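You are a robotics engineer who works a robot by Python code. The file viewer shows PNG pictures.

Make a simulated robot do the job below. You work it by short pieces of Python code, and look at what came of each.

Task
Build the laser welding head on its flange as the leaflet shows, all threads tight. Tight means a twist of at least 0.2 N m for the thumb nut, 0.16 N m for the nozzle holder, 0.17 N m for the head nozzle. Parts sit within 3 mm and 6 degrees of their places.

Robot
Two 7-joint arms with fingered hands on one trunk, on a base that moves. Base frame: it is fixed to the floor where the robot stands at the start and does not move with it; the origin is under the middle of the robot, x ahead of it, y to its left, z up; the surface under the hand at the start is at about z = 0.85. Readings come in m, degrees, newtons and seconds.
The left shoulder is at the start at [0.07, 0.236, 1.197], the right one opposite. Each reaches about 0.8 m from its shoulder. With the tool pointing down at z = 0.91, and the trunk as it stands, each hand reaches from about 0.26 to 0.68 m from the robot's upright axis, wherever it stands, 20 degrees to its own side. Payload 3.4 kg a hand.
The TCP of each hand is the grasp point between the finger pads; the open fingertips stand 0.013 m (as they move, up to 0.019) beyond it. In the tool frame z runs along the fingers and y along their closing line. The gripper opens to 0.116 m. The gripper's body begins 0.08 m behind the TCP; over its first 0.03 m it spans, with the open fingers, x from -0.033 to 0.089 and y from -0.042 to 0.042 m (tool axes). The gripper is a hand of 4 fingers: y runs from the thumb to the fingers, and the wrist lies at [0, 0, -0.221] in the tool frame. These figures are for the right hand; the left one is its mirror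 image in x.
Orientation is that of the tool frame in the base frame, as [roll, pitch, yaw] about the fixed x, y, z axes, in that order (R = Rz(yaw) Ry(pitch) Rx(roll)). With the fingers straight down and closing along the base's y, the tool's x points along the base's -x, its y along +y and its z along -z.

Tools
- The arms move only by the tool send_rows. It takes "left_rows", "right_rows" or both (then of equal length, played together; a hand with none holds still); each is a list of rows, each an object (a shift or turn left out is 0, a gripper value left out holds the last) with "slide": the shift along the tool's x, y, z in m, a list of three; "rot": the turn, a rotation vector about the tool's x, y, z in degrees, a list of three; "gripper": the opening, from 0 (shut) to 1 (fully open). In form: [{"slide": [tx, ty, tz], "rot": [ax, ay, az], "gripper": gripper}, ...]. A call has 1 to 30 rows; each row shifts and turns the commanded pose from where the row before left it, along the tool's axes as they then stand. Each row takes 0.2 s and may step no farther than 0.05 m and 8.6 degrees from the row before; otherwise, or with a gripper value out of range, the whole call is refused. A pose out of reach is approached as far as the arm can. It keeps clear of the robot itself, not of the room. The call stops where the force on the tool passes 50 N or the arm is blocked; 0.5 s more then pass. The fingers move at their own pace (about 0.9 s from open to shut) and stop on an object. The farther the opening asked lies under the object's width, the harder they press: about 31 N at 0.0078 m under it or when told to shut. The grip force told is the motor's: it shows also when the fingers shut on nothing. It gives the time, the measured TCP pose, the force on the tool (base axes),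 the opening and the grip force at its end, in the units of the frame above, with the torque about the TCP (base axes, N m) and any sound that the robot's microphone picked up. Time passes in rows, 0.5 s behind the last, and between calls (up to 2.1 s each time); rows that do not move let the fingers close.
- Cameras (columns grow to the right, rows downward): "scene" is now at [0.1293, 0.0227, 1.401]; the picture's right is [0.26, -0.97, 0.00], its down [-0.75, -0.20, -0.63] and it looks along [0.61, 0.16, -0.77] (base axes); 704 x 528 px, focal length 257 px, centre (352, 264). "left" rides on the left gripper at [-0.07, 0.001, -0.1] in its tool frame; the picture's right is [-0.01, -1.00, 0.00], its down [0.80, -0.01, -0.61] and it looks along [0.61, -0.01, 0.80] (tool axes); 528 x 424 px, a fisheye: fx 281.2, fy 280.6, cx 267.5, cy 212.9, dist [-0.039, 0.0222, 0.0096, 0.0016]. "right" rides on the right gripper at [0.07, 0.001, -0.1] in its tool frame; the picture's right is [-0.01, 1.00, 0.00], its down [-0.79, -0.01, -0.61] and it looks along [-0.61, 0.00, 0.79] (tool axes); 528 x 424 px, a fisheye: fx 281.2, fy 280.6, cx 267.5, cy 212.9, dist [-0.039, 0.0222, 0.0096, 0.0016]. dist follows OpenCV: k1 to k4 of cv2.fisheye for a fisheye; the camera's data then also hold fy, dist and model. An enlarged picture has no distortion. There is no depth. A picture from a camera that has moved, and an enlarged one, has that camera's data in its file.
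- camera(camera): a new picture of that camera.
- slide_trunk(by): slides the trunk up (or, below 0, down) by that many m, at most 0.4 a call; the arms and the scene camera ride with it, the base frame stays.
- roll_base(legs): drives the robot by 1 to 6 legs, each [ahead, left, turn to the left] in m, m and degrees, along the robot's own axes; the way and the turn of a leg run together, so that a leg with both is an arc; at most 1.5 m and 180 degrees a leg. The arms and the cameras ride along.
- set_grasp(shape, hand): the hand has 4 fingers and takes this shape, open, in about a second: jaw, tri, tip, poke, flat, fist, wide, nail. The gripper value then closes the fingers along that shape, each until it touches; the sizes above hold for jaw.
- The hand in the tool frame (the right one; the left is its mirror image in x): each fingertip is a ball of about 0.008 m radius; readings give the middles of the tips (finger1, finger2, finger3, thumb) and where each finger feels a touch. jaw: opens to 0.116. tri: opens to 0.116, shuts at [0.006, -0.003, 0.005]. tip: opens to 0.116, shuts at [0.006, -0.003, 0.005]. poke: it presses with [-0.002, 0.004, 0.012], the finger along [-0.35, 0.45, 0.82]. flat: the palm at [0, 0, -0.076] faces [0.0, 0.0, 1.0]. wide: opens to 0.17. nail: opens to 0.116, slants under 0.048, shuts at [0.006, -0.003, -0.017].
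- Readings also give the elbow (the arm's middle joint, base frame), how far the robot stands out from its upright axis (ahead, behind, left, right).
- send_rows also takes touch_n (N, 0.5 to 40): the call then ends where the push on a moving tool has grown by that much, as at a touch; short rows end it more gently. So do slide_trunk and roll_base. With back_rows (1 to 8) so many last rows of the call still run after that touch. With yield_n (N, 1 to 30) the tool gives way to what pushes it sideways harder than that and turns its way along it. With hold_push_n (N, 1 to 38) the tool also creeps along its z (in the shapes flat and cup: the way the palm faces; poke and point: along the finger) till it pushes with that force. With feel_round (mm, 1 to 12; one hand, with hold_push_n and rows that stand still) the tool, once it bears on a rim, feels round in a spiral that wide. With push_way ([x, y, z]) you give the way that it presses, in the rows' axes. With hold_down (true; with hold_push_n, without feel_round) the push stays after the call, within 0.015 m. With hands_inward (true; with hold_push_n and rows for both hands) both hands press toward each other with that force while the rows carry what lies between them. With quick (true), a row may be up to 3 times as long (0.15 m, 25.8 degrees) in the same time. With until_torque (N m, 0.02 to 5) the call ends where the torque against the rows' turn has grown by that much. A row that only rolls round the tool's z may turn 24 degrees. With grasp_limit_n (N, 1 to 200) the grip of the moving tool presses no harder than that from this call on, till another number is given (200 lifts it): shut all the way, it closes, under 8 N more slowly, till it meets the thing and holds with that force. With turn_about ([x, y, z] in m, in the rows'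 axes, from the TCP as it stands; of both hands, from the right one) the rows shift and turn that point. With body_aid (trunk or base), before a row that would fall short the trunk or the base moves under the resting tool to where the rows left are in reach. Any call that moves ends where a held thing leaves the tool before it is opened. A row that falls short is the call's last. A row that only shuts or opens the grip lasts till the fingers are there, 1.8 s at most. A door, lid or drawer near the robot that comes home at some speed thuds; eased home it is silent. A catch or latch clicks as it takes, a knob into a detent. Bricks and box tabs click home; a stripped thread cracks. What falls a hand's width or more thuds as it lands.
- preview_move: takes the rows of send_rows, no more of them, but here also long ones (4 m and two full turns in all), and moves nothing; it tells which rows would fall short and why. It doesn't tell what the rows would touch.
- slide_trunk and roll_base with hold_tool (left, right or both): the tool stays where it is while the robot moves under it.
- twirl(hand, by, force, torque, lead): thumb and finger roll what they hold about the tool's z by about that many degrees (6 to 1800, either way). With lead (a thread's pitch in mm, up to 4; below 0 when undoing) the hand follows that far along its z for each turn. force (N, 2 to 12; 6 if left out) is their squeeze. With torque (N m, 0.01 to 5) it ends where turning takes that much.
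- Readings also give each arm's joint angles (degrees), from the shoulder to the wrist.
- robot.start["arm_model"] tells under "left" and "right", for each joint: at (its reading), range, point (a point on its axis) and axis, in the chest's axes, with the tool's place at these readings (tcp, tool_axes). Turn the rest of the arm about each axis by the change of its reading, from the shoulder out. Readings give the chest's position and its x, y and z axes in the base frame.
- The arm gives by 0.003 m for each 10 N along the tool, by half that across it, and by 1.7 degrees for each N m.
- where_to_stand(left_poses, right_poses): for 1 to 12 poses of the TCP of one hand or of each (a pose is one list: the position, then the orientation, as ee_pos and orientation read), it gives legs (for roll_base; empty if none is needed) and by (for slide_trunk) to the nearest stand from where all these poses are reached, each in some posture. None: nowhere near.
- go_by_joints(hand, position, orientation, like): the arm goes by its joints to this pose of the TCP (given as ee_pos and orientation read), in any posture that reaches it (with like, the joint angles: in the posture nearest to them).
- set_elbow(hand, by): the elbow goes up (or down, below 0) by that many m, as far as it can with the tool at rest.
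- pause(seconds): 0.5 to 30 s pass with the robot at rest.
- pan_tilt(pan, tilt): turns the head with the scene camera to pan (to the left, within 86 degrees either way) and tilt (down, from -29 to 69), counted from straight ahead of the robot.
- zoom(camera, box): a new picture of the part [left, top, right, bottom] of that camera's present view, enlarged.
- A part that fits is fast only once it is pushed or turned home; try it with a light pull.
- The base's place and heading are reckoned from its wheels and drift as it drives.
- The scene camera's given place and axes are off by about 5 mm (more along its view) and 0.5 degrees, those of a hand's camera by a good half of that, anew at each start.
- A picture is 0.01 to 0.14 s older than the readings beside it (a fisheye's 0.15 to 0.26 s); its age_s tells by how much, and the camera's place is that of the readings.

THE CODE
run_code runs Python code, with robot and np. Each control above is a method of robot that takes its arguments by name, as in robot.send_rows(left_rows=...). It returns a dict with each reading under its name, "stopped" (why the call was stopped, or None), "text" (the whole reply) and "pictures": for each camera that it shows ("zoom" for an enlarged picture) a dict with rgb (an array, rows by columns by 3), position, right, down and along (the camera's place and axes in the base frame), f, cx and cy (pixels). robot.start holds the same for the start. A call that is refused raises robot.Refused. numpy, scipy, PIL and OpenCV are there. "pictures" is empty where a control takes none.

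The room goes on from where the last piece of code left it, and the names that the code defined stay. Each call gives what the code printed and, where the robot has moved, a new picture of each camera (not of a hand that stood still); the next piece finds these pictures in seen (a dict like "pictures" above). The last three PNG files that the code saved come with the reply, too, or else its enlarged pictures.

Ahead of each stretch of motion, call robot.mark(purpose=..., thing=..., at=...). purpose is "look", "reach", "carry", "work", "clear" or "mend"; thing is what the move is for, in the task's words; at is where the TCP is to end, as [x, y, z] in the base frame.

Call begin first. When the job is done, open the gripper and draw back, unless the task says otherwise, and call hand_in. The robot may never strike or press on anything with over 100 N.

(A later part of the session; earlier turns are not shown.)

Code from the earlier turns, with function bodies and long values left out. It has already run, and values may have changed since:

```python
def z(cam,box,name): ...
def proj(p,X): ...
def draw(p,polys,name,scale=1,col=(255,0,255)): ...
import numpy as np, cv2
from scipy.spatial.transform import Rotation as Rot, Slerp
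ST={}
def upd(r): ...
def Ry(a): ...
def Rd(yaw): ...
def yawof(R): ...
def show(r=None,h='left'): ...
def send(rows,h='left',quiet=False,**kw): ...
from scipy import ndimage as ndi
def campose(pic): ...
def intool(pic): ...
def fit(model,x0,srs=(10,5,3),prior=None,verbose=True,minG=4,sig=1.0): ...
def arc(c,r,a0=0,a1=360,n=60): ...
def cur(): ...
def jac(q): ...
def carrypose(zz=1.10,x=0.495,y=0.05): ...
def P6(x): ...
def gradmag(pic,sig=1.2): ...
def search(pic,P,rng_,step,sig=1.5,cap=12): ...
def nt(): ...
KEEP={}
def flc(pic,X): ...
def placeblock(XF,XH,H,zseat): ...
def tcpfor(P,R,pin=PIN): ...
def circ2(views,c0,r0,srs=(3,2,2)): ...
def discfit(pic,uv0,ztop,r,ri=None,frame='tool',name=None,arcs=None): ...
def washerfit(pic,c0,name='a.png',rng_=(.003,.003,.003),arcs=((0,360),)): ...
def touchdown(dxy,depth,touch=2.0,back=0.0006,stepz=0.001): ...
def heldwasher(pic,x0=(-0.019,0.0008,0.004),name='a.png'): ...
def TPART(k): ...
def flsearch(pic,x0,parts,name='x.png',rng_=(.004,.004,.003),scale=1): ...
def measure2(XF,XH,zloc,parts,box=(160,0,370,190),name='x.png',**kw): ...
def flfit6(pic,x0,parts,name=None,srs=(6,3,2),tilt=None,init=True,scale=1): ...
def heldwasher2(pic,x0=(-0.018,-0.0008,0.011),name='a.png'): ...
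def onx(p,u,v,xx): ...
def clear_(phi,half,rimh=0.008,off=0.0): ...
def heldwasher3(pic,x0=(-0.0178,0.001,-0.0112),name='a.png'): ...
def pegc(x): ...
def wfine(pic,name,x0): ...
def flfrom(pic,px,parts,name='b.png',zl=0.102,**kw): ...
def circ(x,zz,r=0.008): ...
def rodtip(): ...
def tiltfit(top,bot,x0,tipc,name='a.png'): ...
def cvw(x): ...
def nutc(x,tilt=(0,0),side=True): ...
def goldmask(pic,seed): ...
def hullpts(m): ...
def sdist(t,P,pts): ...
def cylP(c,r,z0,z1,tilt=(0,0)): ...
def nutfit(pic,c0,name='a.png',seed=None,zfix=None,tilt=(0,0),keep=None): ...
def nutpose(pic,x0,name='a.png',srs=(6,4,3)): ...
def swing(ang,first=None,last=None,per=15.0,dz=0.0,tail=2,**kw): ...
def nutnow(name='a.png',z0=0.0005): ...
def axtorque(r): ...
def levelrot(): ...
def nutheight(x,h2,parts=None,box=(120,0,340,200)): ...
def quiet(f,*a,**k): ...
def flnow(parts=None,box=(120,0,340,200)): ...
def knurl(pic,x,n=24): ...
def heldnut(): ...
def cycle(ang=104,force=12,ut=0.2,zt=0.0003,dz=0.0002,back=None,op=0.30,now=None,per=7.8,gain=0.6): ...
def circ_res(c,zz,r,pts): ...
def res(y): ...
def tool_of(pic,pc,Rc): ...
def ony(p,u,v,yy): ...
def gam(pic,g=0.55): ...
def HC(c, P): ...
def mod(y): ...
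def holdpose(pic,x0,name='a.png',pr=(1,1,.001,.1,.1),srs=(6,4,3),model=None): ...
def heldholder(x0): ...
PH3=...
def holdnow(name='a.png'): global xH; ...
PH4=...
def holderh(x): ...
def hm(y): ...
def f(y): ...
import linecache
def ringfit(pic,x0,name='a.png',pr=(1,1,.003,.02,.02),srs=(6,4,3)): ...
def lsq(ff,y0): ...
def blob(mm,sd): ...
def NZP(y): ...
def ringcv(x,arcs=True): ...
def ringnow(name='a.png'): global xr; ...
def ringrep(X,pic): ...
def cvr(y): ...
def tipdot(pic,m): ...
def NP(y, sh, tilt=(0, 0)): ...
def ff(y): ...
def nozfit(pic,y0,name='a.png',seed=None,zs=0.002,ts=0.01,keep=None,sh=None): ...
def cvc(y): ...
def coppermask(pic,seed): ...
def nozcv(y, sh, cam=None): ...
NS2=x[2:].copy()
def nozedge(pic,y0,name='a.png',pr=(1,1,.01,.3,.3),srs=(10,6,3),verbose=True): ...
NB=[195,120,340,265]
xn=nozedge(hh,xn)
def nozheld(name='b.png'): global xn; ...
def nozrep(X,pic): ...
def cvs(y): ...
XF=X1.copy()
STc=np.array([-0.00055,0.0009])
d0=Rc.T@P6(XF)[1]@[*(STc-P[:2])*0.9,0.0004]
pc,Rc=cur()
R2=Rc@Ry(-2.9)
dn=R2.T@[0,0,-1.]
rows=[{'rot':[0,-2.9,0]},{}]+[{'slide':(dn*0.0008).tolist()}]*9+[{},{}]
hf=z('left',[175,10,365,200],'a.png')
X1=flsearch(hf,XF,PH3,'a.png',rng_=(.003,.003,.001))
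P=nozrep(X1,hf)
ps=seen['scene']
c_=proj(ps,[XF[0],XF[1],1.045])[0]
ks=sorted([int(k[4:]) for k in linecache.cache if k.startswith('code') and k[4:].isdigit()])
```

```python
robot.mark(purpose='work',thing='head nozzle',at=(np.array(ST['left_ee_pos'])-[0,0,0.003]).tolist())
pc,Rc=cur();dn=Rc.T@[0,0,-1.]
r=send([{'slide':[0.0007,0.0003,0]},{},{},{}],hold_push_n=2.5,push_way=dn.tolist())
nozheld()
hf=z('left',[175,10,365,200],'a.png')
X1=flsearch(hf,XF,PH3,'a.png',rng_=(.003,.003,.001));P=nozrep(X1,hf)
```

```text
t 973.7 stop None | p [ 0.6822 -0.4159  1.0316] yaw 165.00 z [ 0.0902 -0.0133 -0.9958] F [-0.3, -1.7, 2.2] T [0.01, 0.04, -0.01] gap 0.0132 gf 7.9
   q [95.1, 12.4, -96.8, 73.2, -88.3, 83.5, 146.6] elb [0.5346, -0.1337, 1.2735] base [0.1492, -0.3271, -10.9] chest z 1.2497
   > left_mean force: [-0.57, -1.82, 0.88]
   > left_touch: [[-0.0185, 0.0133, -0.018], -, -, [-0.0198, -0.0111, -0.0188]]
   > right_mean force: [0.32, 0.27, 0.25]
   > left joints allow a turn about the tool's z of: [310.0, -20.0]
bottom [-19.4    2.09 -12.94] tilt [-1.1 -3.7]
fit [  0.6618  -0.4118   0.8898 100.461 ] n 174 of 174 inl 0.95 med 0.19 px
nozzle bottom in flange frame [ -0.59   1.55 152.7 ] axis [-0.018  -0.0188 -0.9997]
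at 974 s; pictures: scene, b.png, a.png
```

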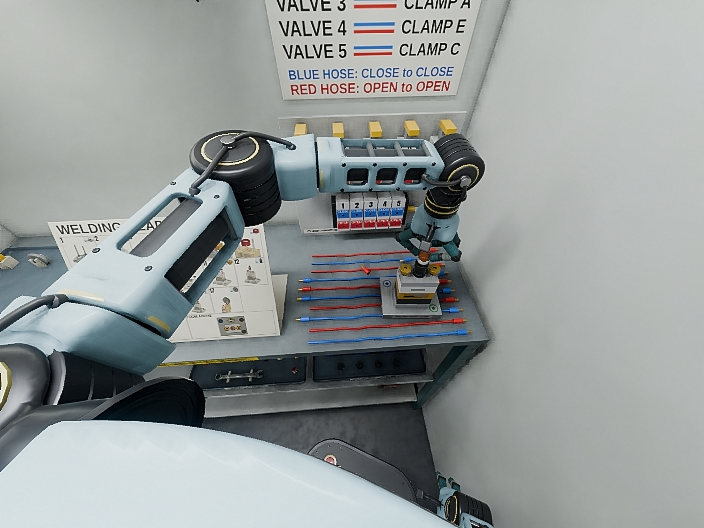

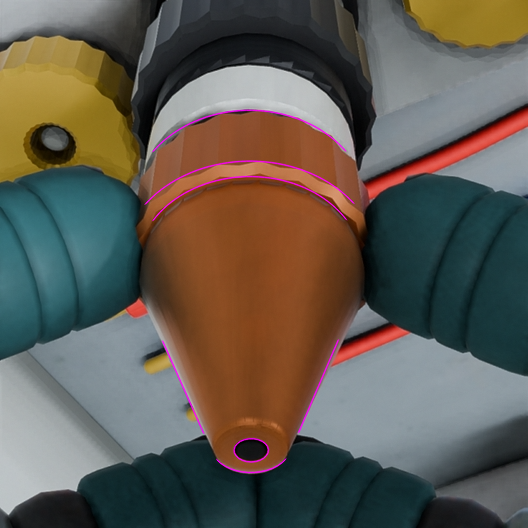

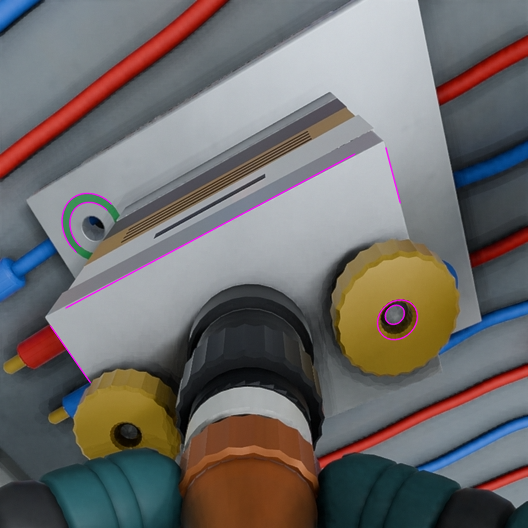

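```python
pc,Rc=cur();ax=Rc.T@[0,0,-1.];pv=[-0.0190,0.0012,-0.0175]
def swing2(ang,ax,pv,first=[],per=11.5,dz=0.0,tail=2,**kw):
    n=int(np.ceil(abs(ang)/per));wts=np.ones(n);wts[0]=wts[-1]=0.65;wts*=ang/wts.sum()
    rows=list(first)+[{'rot':(np.array(ax)*a).tolist(),'slide':(np.array(ax)*dz/n).tolist()} for a in wts]+[{} for _ in range(tail)]
    return send(rows,turn_about=list(pv),**({'quick':True} if per>7.9 else {}),**kw)
def vtorque(r,pv):
    F=np.array(r.get('left_mean force') or r['left_force']);Tq=np.array(r['left_wrist_torque']);R_=Rot.from_euler('xyz',r['left_orientation'],degrees=True).as_matrix()
    d=-R_@np.array(pv);return round(Tq[2]+np.cross(d,np.array(r['left_force']))[2],3),round(Tq[2]+np.cross(d,F)[2],3)
r=swing2(136,ax,pv,first=[{'slide':[0,0.0006,0.0002]}],per=7.8,dz=0.0007,until_torque=0.12);print(vtorque(r,pv))
nozheld()
```

```text
t 978.1 stop None | p [ 0.6457 -0.4229  1.0306] yaw 28.80 z [-0.0759 -0.0537 -0.9957] F [1.6, 0.5, 2.4] T [0.04, 0.02, 0.02] gap 0.0133 gf 7.8
   q [91.0, 13.1, -91.0, 73.6, -83.9, 88.0, 10.1] elb [0.5351, -0.1329, 1.2525] base [0.1492, -0.3271, -10.9] chest z 1.25
   > left_mean force: [1.56, 0.74, 2.09]
   > left_touch: [[-0.0182, 0.0135, -0.0185], -, -, [-0.0188, -0.0123, -0.019]]
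   > right_mean force: [0.07, 0.34, -0.14]
   > left joints allow a turn about the tool's z of: [180.0, -160.0]
(np.float64(0.029), np.float64(0.025))
bottom [-19.54   1.14 -12.45] tilt [-0.3 -4.9]
at 978 s; pictures: scene, left, b.png
```

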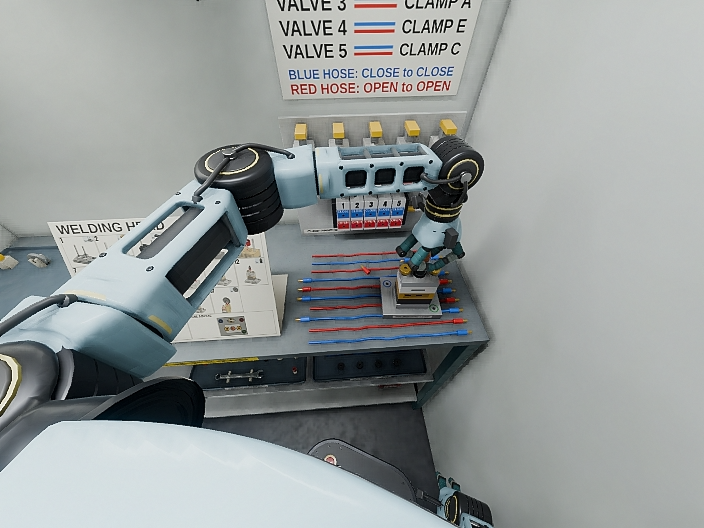

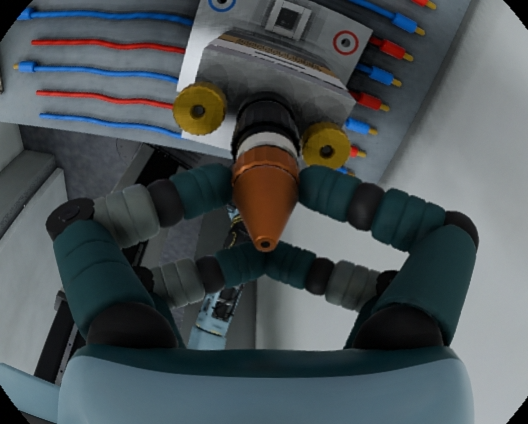

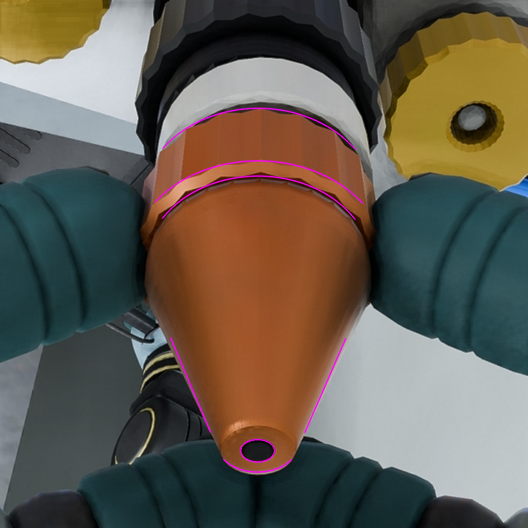

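```python
r=swing2(140,ax,pv,first=[{'slide':[-0.0004,0,0]}],per=11.5,dz=0.0004,until_torque=0.12);print(vtorque(r,pv))
h_=nozheld()
def gapnow(x,pic,name='a.png',g0=0.004):
    t=intool(pic);Rw=Rot.from_rotvec([x[3],x[4],0]).as_matrix()
    def cv_(y): return [arc([0,y[1],y[0]+0.0075],0.012,135,225,30)@Rw.T+x[:3]]
    Gm=gradmag(t,1.5);gs=np.arange(-0.001,0.007,0.0001)
    sc=[ndi.map_coordinates(Gm,proj(t,cv_([g_,0])[0])[:,::-1].T-.5,order=1).mean() for g_ in gs]
    y=fit(lambda y:[(t,P_) for P_ in cv_(y)],[gs[np.argmax(sc)],0],srs=(4,3),minG=1,verbose=False);draw(t,cv_(y)+nozcv(x,NS2),name);return round(y[0]*1000,2)
print('gap',gapnow(xn,h_))
hf=z('left',[140,0,360,180],'c.png');X1=flsearch(hf,XF,PH4,'c.png',rng_=(.004,.004,.001));P=nozrep(X1,hf)
```

```text
t 981.6 stop None | p [ 0.6693 -0.3921  1.0315] yaw -111.10 z [ 0.0239  0.0861 -0.996 ] F [1.0, -1.2, 1.2] T [0.04, 0.01, 0.08] gap 0.013 gf 8.3
   q [91.9, 12.7, -92.2, 73.0, -90.8, 93.0, -130.0] elb [0.5374, -0.1337, 1.2583] base [0.1492, -0.3271, -10.9] chest z 1.2494
   > left_mean force: [2.18, -0.69, 0.68]
   > left_touch: [[-0.0183, 0.0116, -0.0182], -, -, [-0.0186, -0.0107, -0.0181]]
   > right_mean force: [-0.1, 0.01, 0.18]
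   > left joints allow a turn about the tool's z of: [40.0, -300.0]
(np.float64(0.053), np.float64(0.033))
bottom [-19.7    1.33 -11.62] tilt [ 0.3 -5.8]
gap 3.43
fit [ 0.6621 -0.4119  0.8871 99.8077] n 174 of 174 inl 0.87 med 0.29 px
nozzle bottom in flange frame [ -1.     0.88 153.73] axis [-0.0032  0.0208 -0.9998]
at 982 s; pictures: scene, left, b.png, a.png, c.png
```

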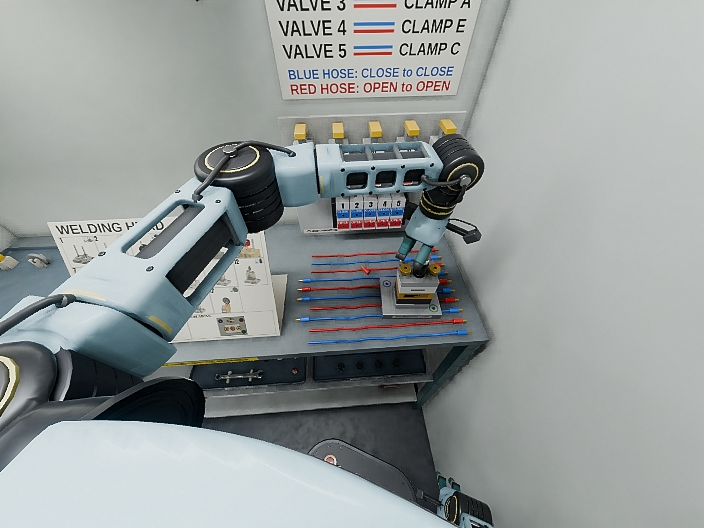

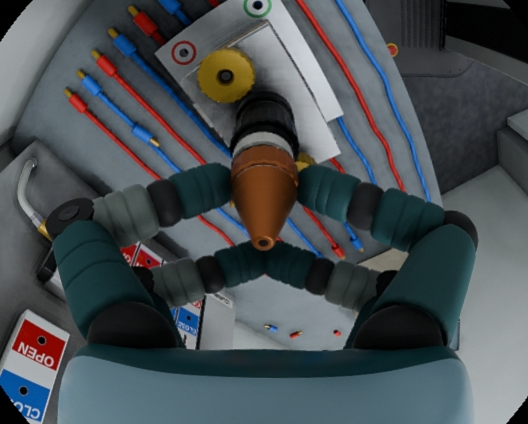

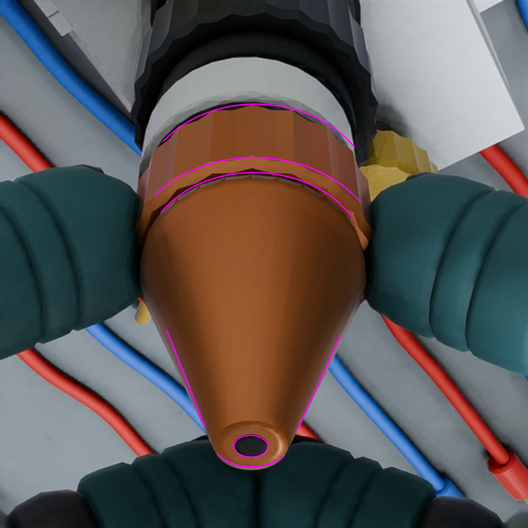

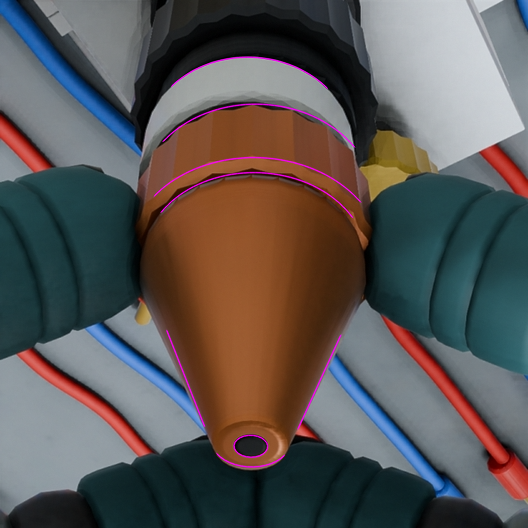

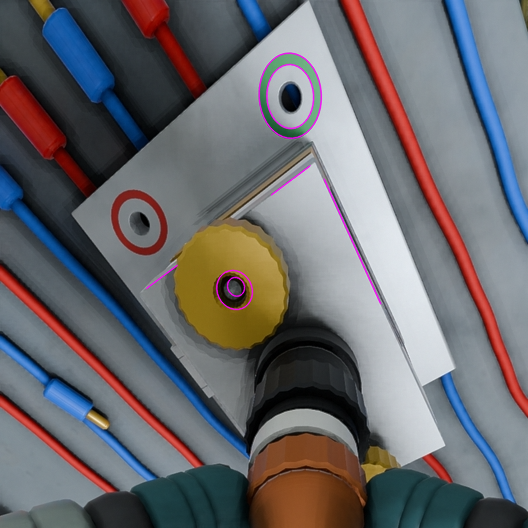

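```python
pc,Rc=cur();y0=yawof(Rc);tl=Rot.from_matrix(Rd(y0).T@Rc).as_rotvec();n_=17
wts=np.ones(n_);wts[0]=wts[-1]=0.65;ss=np.cumsum(wts)/wts.sum();Rp_=Rc;rows=[{'gripper':0.33}]
for s_ in ss:
    Rn=Rd(y0+(165-y0)*s_)@Rot.from_rotvec(tl*(1-s_)).as_matrix()
    rows.append({'rot':np.degrees(Rot.from_matrix(Rp_.T@Rn).as_rotvec()).tolist()});Rp_=Rn
r=send(rows+[{},{}],turn_about=pv,quick=True)
def noznow(name='a.png'):
    global xn
    h_=z('left',NB,name);t=intool(h_);y0=np.array([-0.019,0.0012,xn[2],0,0])
    y0[:2]+=search(t,np.concatenate(nozcv(y0,NS2)),(.004,.004,0),(.0002,.0002,1))[:2]
    y=fit(lambda y:[(t,P_) for P_ in nozcv(y,NS2)],y0,srs=(8,5,3),minG=1,prior=[1,1,.004,.01,.01],verbose=False);draw(t,nozcv(y,NS2),name);xn=y
    print('bottom',np.round(y[:3]*1000,2),'tilt',np.round(np.degrees(y[3:5]),1));return y,h_
x,h_=noznow();print(gapnow(x,h_,'b.png'))
```

```text
t 986.6 stop None | p [ 0.6797 -0.4166  1.0265] yaw 165.00 z [ 0.0012 -0.0021 -1.    ] F [0.1, 0.1, 0.4] T [0.01, 0.0, -0.03] gap 0.0386 gf 0.0
   q [93.1, 10.2, -95.0, 67.0, -85.7, 86.8, 142.5] elb [0.5326, -0.1456, 1.2631] base [0.1493, -0.3271, -10.9] chest z 1.2496
   > left_mean force: [-0.24, 0.22, 0.12]
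   > right_mean force: [0.3, 0.01, 0.02]
   > left joints allow a turn about the tool's z of: [310.0, -30.0]
bottom [-18.39   1.97 -14.31] tilt [-0.3  1.5]
3.61
at 987 s; pictures: scene, left, a.png, b.png
```

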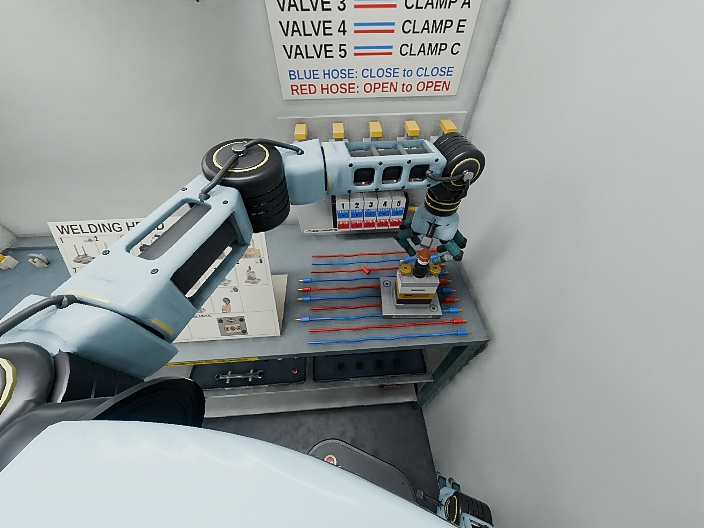

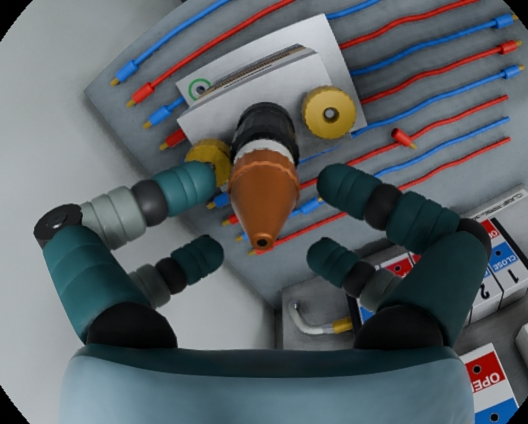

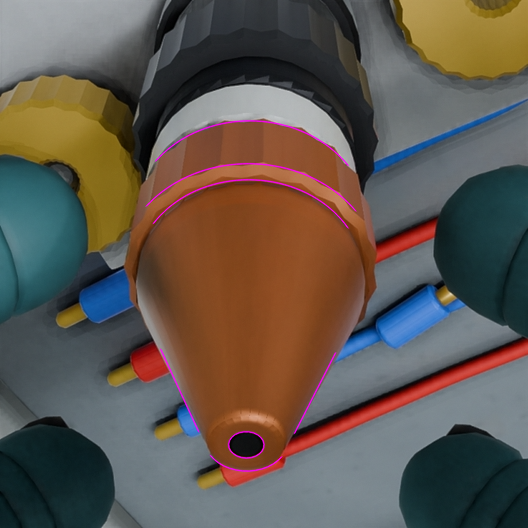

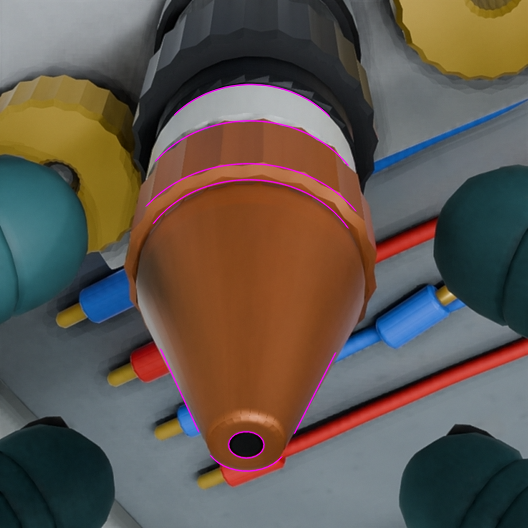

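```python
PV=[-0.0188,0.0004,0.0];PC=np.array([-0.0190,0.0012])
def nstroke(x,ang=272,force=14,ut=0.11,zt=-0.0125,dz=0.0006,per=11.5):
    d=(x[:2]-PC)*0.6;dd=float(np.clip((x[2]-zt)*0.7,-0.0015,0.0015))
    r=swing(ang,first=[{'slide':[float(d[0]),float(d[1]),dd]},{'gripper':0.0},{}],per=per,dz=dz,until_torque=ut,grasp_limit_n=force,quiet=True,quick=per>7.9)
    x,h2=noznow('b.png')
    print('t %.1f yaw %.1f z %.4f'%(r['time'],(r['left_orientation'][2])%360-180,r['left_ee_pos'][2]),'F',r.get('left_mean force'),'gf',r['left_gripper_force'],'axis %.3f %.3f'%axtorque(r),r['stopped'],[l for l in r['text'].split('\n') if 'heard' in l],'gap',gapnow(x,h2,'b.png'))
    return r
def nback(ang=272):
    r=swing(-ang,first=[{'gripper':0.33}],per=16,quick=True,quiet=True)
    if r['stopped']: print('back stopped',r['stopped'])
    x,h2=noznow('a.png');print('  open: gap',gapnow(x,h2,'a.png'));return r,x
r=nstroke(x)
```

```text
bottom [-21.26   1.54 -12.34] tilt [-3.2 -3.7]
t 993.2 yaw -106.9 z 1.0291 F [-0.5, -1.02, -3.31] gf 14.2 axis 0.026 0.014 None [] gap 0.67
at 993 s; pictures: scene, left, b.png
```

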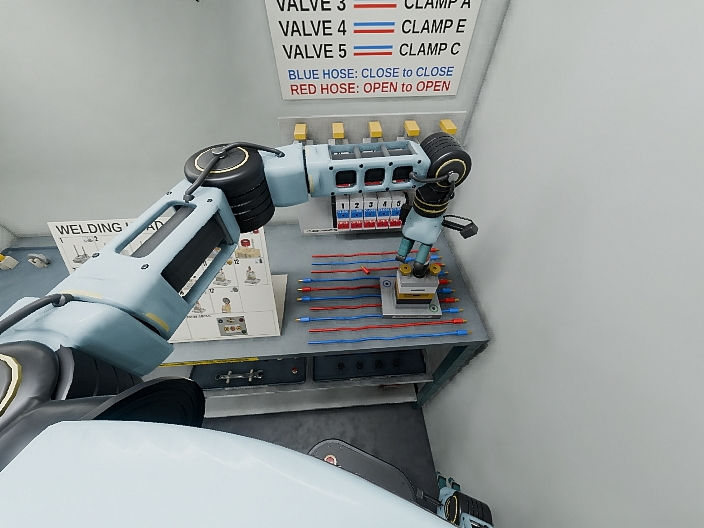

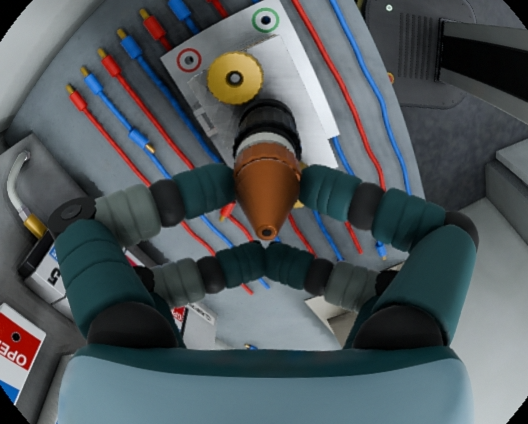

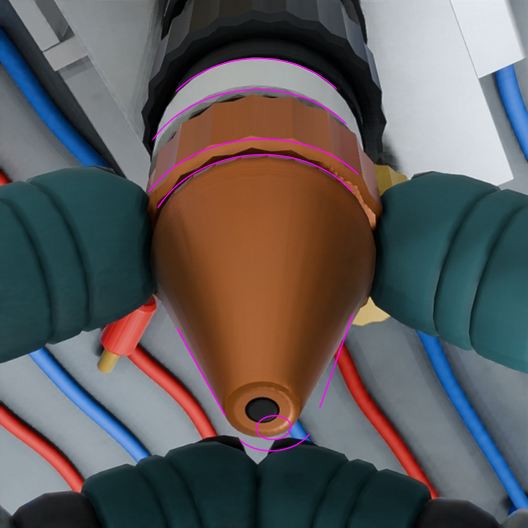

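```python
def noznow(name='a.png'):
    global xn
    h_=z('left',NB,name);t=intool(h_);y0=np.array([-0.019,0.0012,-0.012,0,0])
    y0[:3]+=search(t,np.concatenate(nozcv(y0,NS2)),(.003,.003,0.005),(.0002,.0002,.0004))
    y=fit(lambda y:[(t,P_) for P_ in nozcv(y,NS2)],y0,srs=(6,4,3),minG=1,prior=[1,1,.004,.003,.003],verbose=False);draw(t,nozcv(y,NS2),name);xn=y
    print('bottom',np.round(y[:3]*1000,2),'tilt',np.round(np.degrees(y[3:5]),1),end=' ');return y,h_
x,h2=noznow('b.png');print(gapnow(x,h2,'b.png'))
r,x=nback();show()
```

```text
bottom [-19.43   0.59 -10.49] tilt [ 0. -0.] 4.3
bottom [-18.41   1.56 -11.96] tilt [0.  1.5]   open: gap 3.11
t 998.3 stop None | p [ 0.6799 -0.4164  1.0299] yaw 165.30 z [ 0.0038  0.0008 -1.    ] F [1.0, 0.9, -0.1] T [-0.02, 0.0, -0.01] gap 0.0384 gf 0.2
   q [93.5, 10.0, -95.1, 66.7, -85.3, 87.1, 142.6] elb [0.5343, -0.1449, 1.2667] base [0.1493, -0.3271, -10.9] chest z 1.2491
   > left_mean force: [0.02, 0.02, -0.03]
   > right_mean force: [0.15, -0.24, 0.49]
   > left joints allow a turn about the tool's z of: [310.0, -30.0]
at 998 s; pictures: scene, left, b.png, a.png
```

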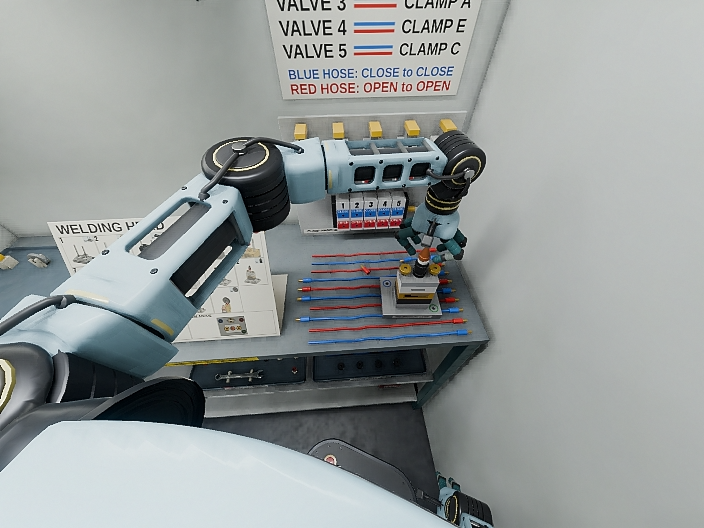

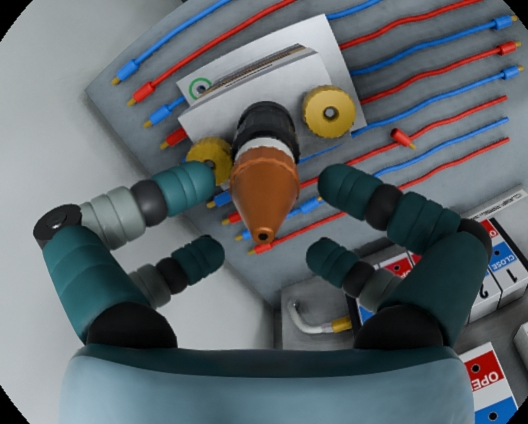

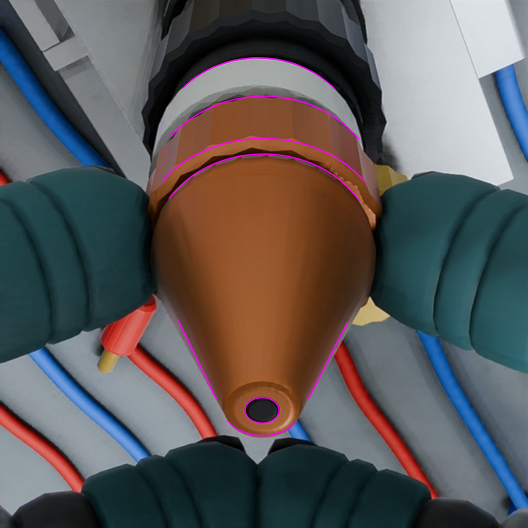

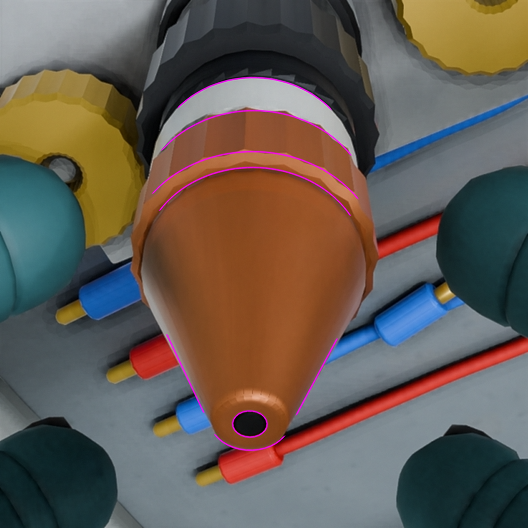

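```python
for k in range(3):
    r=nstroke(x,zt=-0.0130,dz=0.0012)
    if r['stopped'] or axtorque(r)[1]>0.09: break
    r,x=nback()
    if r['stopped']: break
```

```text
bottom [-21.18   0.85 -10.77] tilt [0.1 0.7] t 1005.2 yaw -106.9 z 1.0281 F [0.18, 1.87, 0.2] gf 6.4 axis -0.045 -0.034 None [] gap 3.98
bottom [-19.83   1.02 -10.75] tilt [0.  1.4]   open: gap 2.29
bottom [-19.68   1.4  -11.47] tilt [0. 0.] t 1016.6 yaw -106.4 z 1.0270 F [1.46, -1.41, -0.01] gf 13.4 axis 0.027 0.027 None [] gap 2.98
bottom [-19.6    1.08 -12.21] tilt [-0.   1.7]   open: gap 1.79
bottom [-17.89   0.53 -12.18] tilt [0.1 1.4] t 1027.6 yaw -1.1 z 1.0265 F None gf 13.6 axis 0.135 0.135 stopped in row 19 (left hand): the torque grew by the amount asked; the commanded pose is now the measured one [] gap 4.72
at 1028 s; pictures: scene, left, a.png, b.png
```

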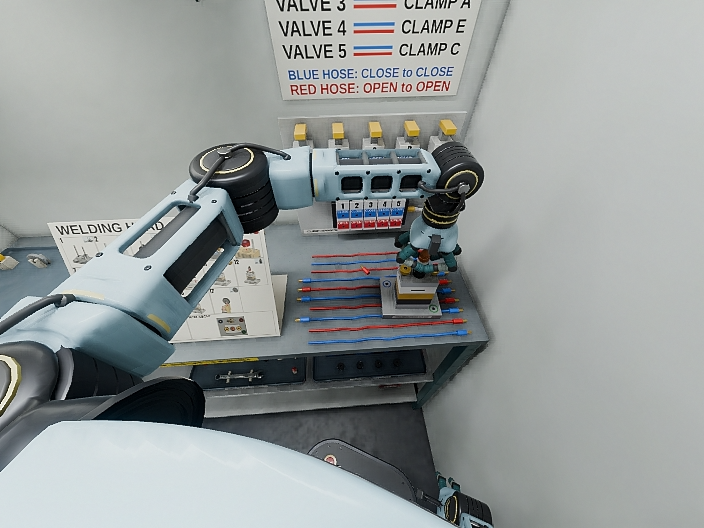

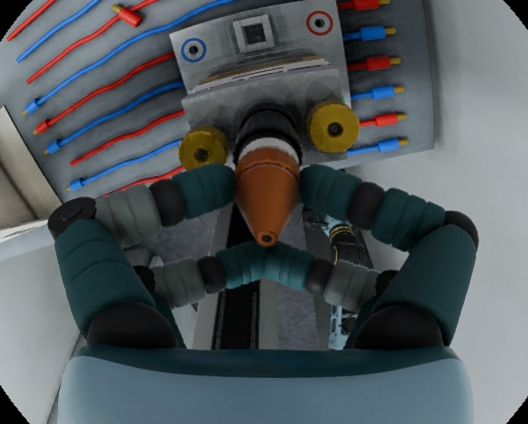

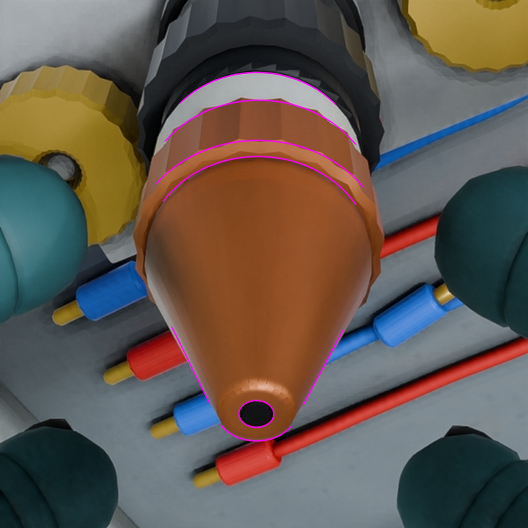

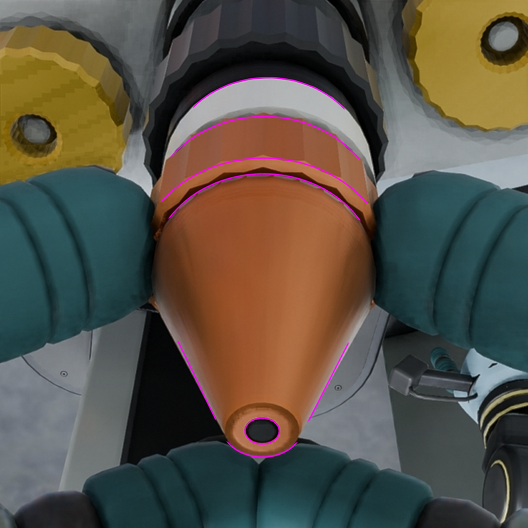

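```python
r=upd(robot.pause(seconds=0.6));show();print(axtorque(r))
ps=robot.camera(camera='scene')['pictures']['scene'];c_=proj(ps,[XF[0],XF[1],1.04])[0]
pz=z('scene',[int(c_[0]-16),int(c_[1]-12),int(c_[0]+16),int(c_[1]+12)],'a.png')
hs=z('left',[227,115,307,195],'b.png')
```

```text
t 1028.2 stop None | p [ 0.6437 -0.4114  1.0265] yaw -1.10 z [-0.0052  0.0001 -1.    ] F [2.9, -0.6, 0.0] T [0.08, 0.07, 0.08] gap 0.0129 gf 14.3
   q [91.1, 14.5, -91.6, 78.5, -88.5, 88.9, -16.3] elb [0.5363, -0.1242, 1.2538] base [0.1493, -0.3271, -10.9] chest z 1.2513
   > left_mean force: [2.53, -1.4, -0.33]
   > left_touch: [[-0.0186, 0.0119, -0.0181], -, -, [-0.0183, -0.0125, -0.0183]]
   > right_mean force: [0.34, 0.05, -0.1]
(np.float64(0.09139553003752897), np.float64(0.1064242582562418))
at 1028 s; pictures: scene, a.png, b.png
```

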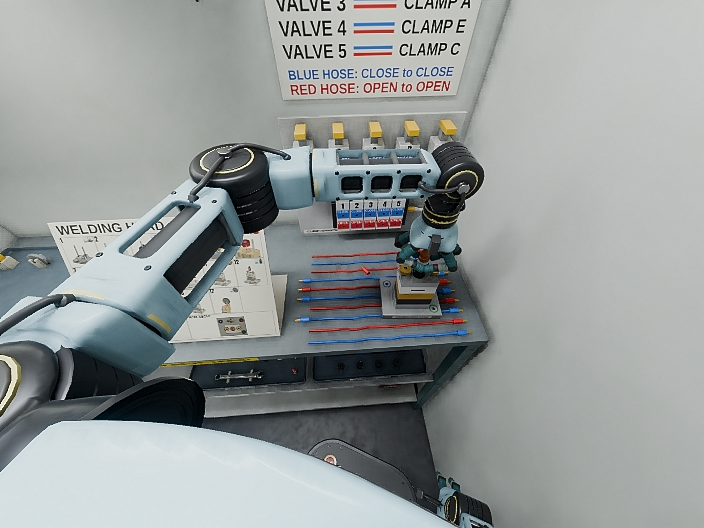

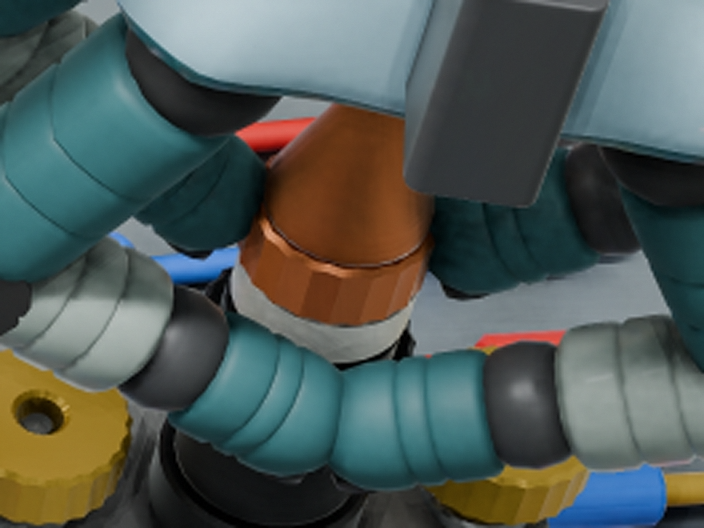

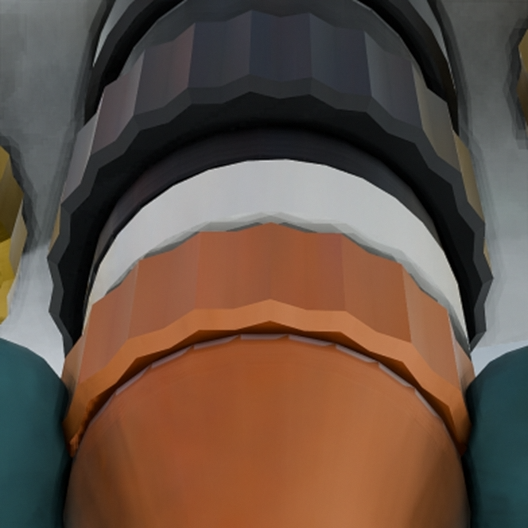

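```python
def meantorque():
    r=upd(robot.pause(seconds=0.5));return r
def rep_(r):
    print('yaw %.1f'%((r['left_orientation'][2])%360-180),'F',r.get('left_mean force'),'T',r['left_wrist_torque'],'gf',r['left_gripper_force'],'axis %.3f %.3f'%axtorque(r),r['stopped'],[l for l in r['text'].split('\n') if 'heard' in l])
KEEP['nz_pre']=z('left',[227,115,307,195],'b.png')
r=send([{'slide':[-0.0004,-0.0003,0.0003],'gripper':0.0},{},{'rot':[0,0,3]},{},{},{}],turn_about=PV,grasp_limit_n=20,quiet=True);rep_(r)
for k in range(5):
    if axtorque(r)[1]>0.205: break
    r=send([{'rot':[0,0,3.5]},{},{},{}],turn_about=PV,quiet=True);rep_(r)
hs=z('left',[227,115,307,195],'a.png')
```

```text
yaw -4.0 F [5.91, -1.93, 0.79] T [0.08, 0.1, 0.02] gf 20.6 axis 0.070 0.051 None []
yaw -7.6 F [6.74, -3.5, -0.09] T [0.06, 0.11, 0.1] gf 19.7 axis 0.144 0.151 None []
yaw -10.8 F [6.88, -3.3, -0.03] T [0.07, 0.15, 0.14] gf 19.4 axis 0.176 0.180 None []
yaw -14.5 F [3.5, -2.0, -0.31] T [0.03, 0.08, 0.02] gf 19.6 axis 0.022 0.041 None []
yaw -17.9 F [1.82, -1.15, 0.14] T [0.05, 0.07, 0.07] gf 20.3 axis 0.083 0.081 None []
yaw -21.5 F [0.06, -1.97, 0.2] T [0.05, -0.02, 0.11] gf 19.8 axis 0.140 0.144 None []
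at 1034 s; pictures: scene, left, b.png, a.png
```

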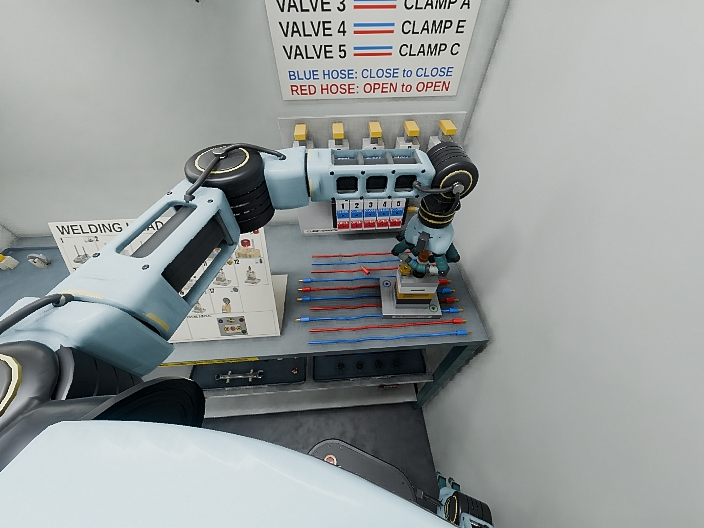

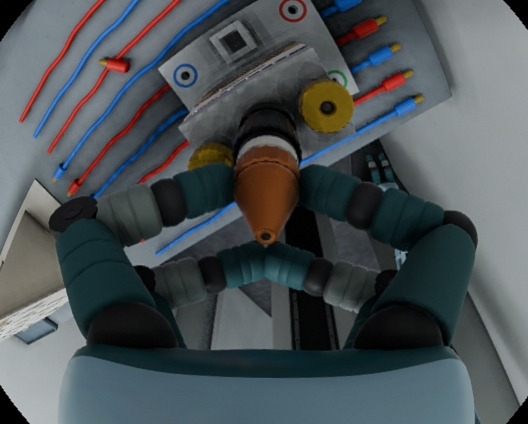

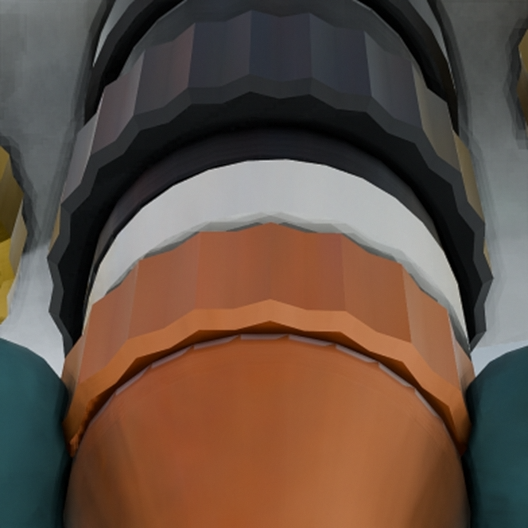

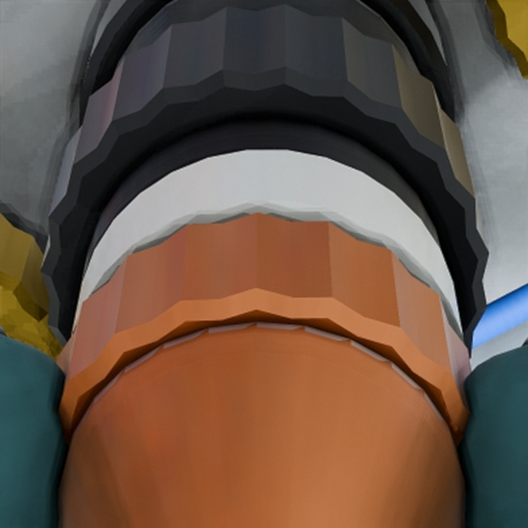

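```python
def flute(pic,x,N=None):
    t=intool(pic);a=np.radians(np.arange(135,225,0.5));g_=ndi.gaussian_filter(pic['rgb'][...,0].astype(float),1.0);out=[]
    rr=np.linspace(0.0118,0.0134,33)
    for aa in a:
        q=proj(t,np.stack([x[0]+rr*np.cos(aa),x[1]+rr*np.sin(aa),np.full(33,x[2]-0.0095)],1))
        v_=ndi.map_coordinates(g_,[q[:,1]-.5,q[:,0]-.5],order=1);d=-np.gradient(v_);d=np.clip(d,0,None)**2;out.append((d*rr).sum()/d.sum())
    out=np.array(out);out-=np.polyval(np.polyfit(a,out,2),a)
    best=max(range(14,31),key=lambda k:abs((out*np.exp(-1j*k*a)).sum()));N=N or best
    return best,(-np.degrees(np.angle((out*np.exp(-1j*N*a)).sum()))/N)%(360/N)
def nzangle():
    x,h2=quiet(noznow,'b.png');hs=z('left',[227,115,307,195],'a.png');b,ph=flute(hs,x,20);yw=yawof(campose(hs)[1])
    print('  n',b,'phase in tool %.1f'%ph,'world angle (cw) %.1f'%((ph-yw)%18),'centre',np.round(x[:3]*1000,1),'touch',ST.get('left_touch'));return x
x=nzangle();print(ST['left_fingertips'])
print(flute(KEEP['nz_pre'],np.array([-0.01789,0.00053,-0.01218]),20))
```

```text
n 21 phase in tool 16.0 world angle (cw) 1.5 centre [-18.6   0.8 -11.7] touch [[-0.0194, 0.0123, -0.0183], None, None, [-0.0188, -0.0119, -0.0182]]
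[[-0.0189, 0.0176, -0.0184], [0.0195, 0.0048, -0.0193], [0.0196, -0.0054, -0.0189], [-0.0192, -0.0168, -0.0177]]
(21, np.float64(0.07519293993389867))
at 1034 s; pictures: b.png, a.png
```

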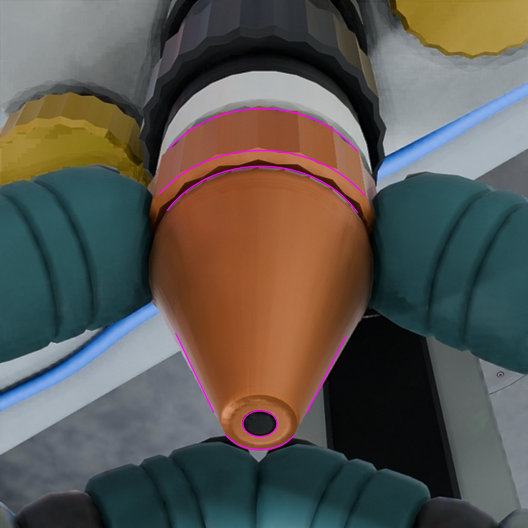

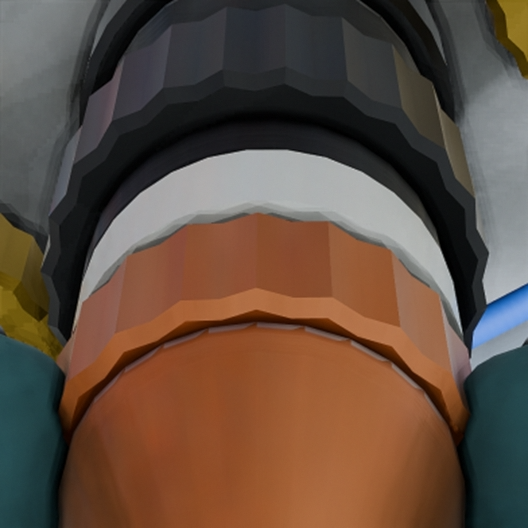

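```python
r=send([{'slide':[0,-0.0003,0.0004],'gripper':0.0},{},{'rot':[0,0,2]},{},{},{}],turn_about=PV,grasp_limit_n=30,quiet=True);rep_(r);x=nzangle()
for k in range(2):
    if axtorque(r)[1]>0.22: break
    r=send([{'rot':[0,0,3]},{},{},{}],turn_about=PV,quiet=True);rep_(r);x=nzangle()
```

```text
yaw -23.3 F [-0.88, -1.13, 0.61] T [0.02, -0.04, 0.23] gf 29.7 axis 0.240 0.256 None []
  n 22 phase in tool 12.6 world angle (cw) 17.8 centre [-19.1   0.5 -13.5] touch [[-0.019, 0.0112, -0.018], None, None, [-0.0181, -0.0125, -0.0193]]
at 1036 s; pictures: scene, b.png, a.png
```

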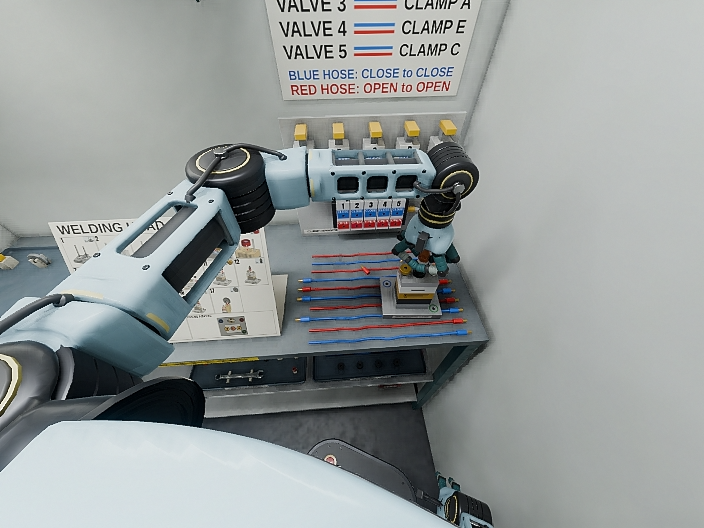

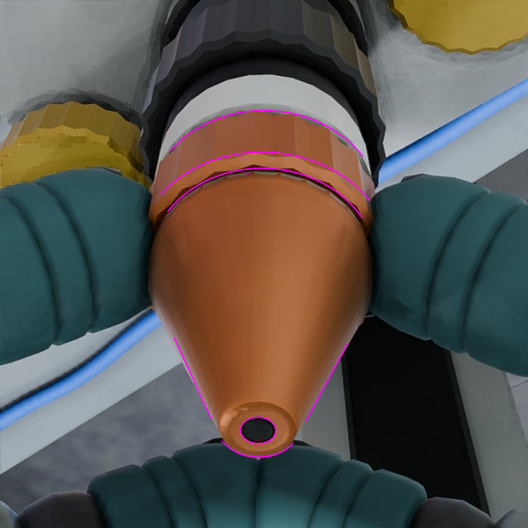

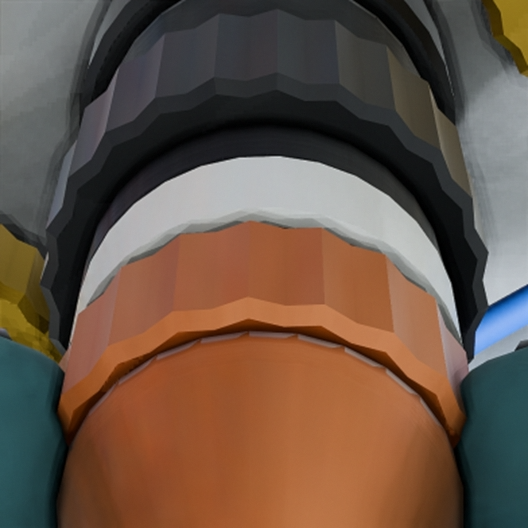

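```python
for k in range(2):
    r=upd(robot.pause(seconds=0.5));rep_(r)
ok=axtorque(r)[1]>0.2
if ok:
    cp=carrypose(1.125,0.47,0.06)
    robot.mark(purpose='clear',thing='head nozzle',at=[float(a) for a in cp])
    r=send([{'gripper':0.36},{},{}],grasp_limit_n=12,quiet=True);rep_(r)
    x=nzangle()
```

```text
yaw -23.3 F [-0.4, -1.26, -0.23] T [-0.02, -0.01, 0.2] gf 30.1 axis 0.210 0.225 None []
yaw -23.3 F [-0.52, -0.84, 0.41] T [0.01, 0.03, 0.18] gf 29.9 axis 0.196 0.198 None []
at 1037 s; pictures: scene
```

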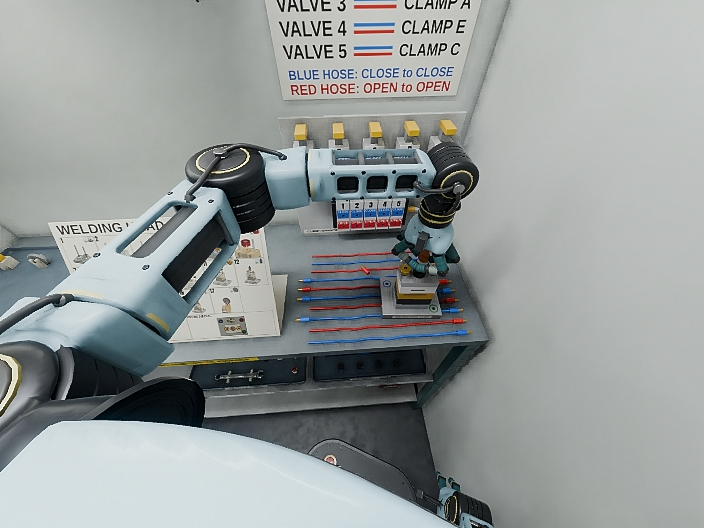

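```python
r=send([{'rot':[0,0,2.2]},{},{},{}],turn_about=PV,quiet=True);rep_(r);x=nzangle()
r=upd(robot.pause(seconds=0.5));rep_(r)
```

```text
yaw -25.5 F [-0.85, -1.82, 0.0] T [0.06, -0.01, 0.15] gf 29.7 axis 0.187 0.188 None []
  n 21 phase in tool 14.8 world angle (cw) 4.3 centre [-18.9   0.8 -12.5] touch [[-0.0185, 0.0114, -0.0181], None, None, [-0.0171, -0.0123, -0.0195]]
yaw -25.5 F [-1.0, -1.93, 0.31] T [0.01, 0.01, 0.16] gf 29.8 axis 0.206 0.201 None []
at 1038 s; pictures: scene, b.png, a.png
```

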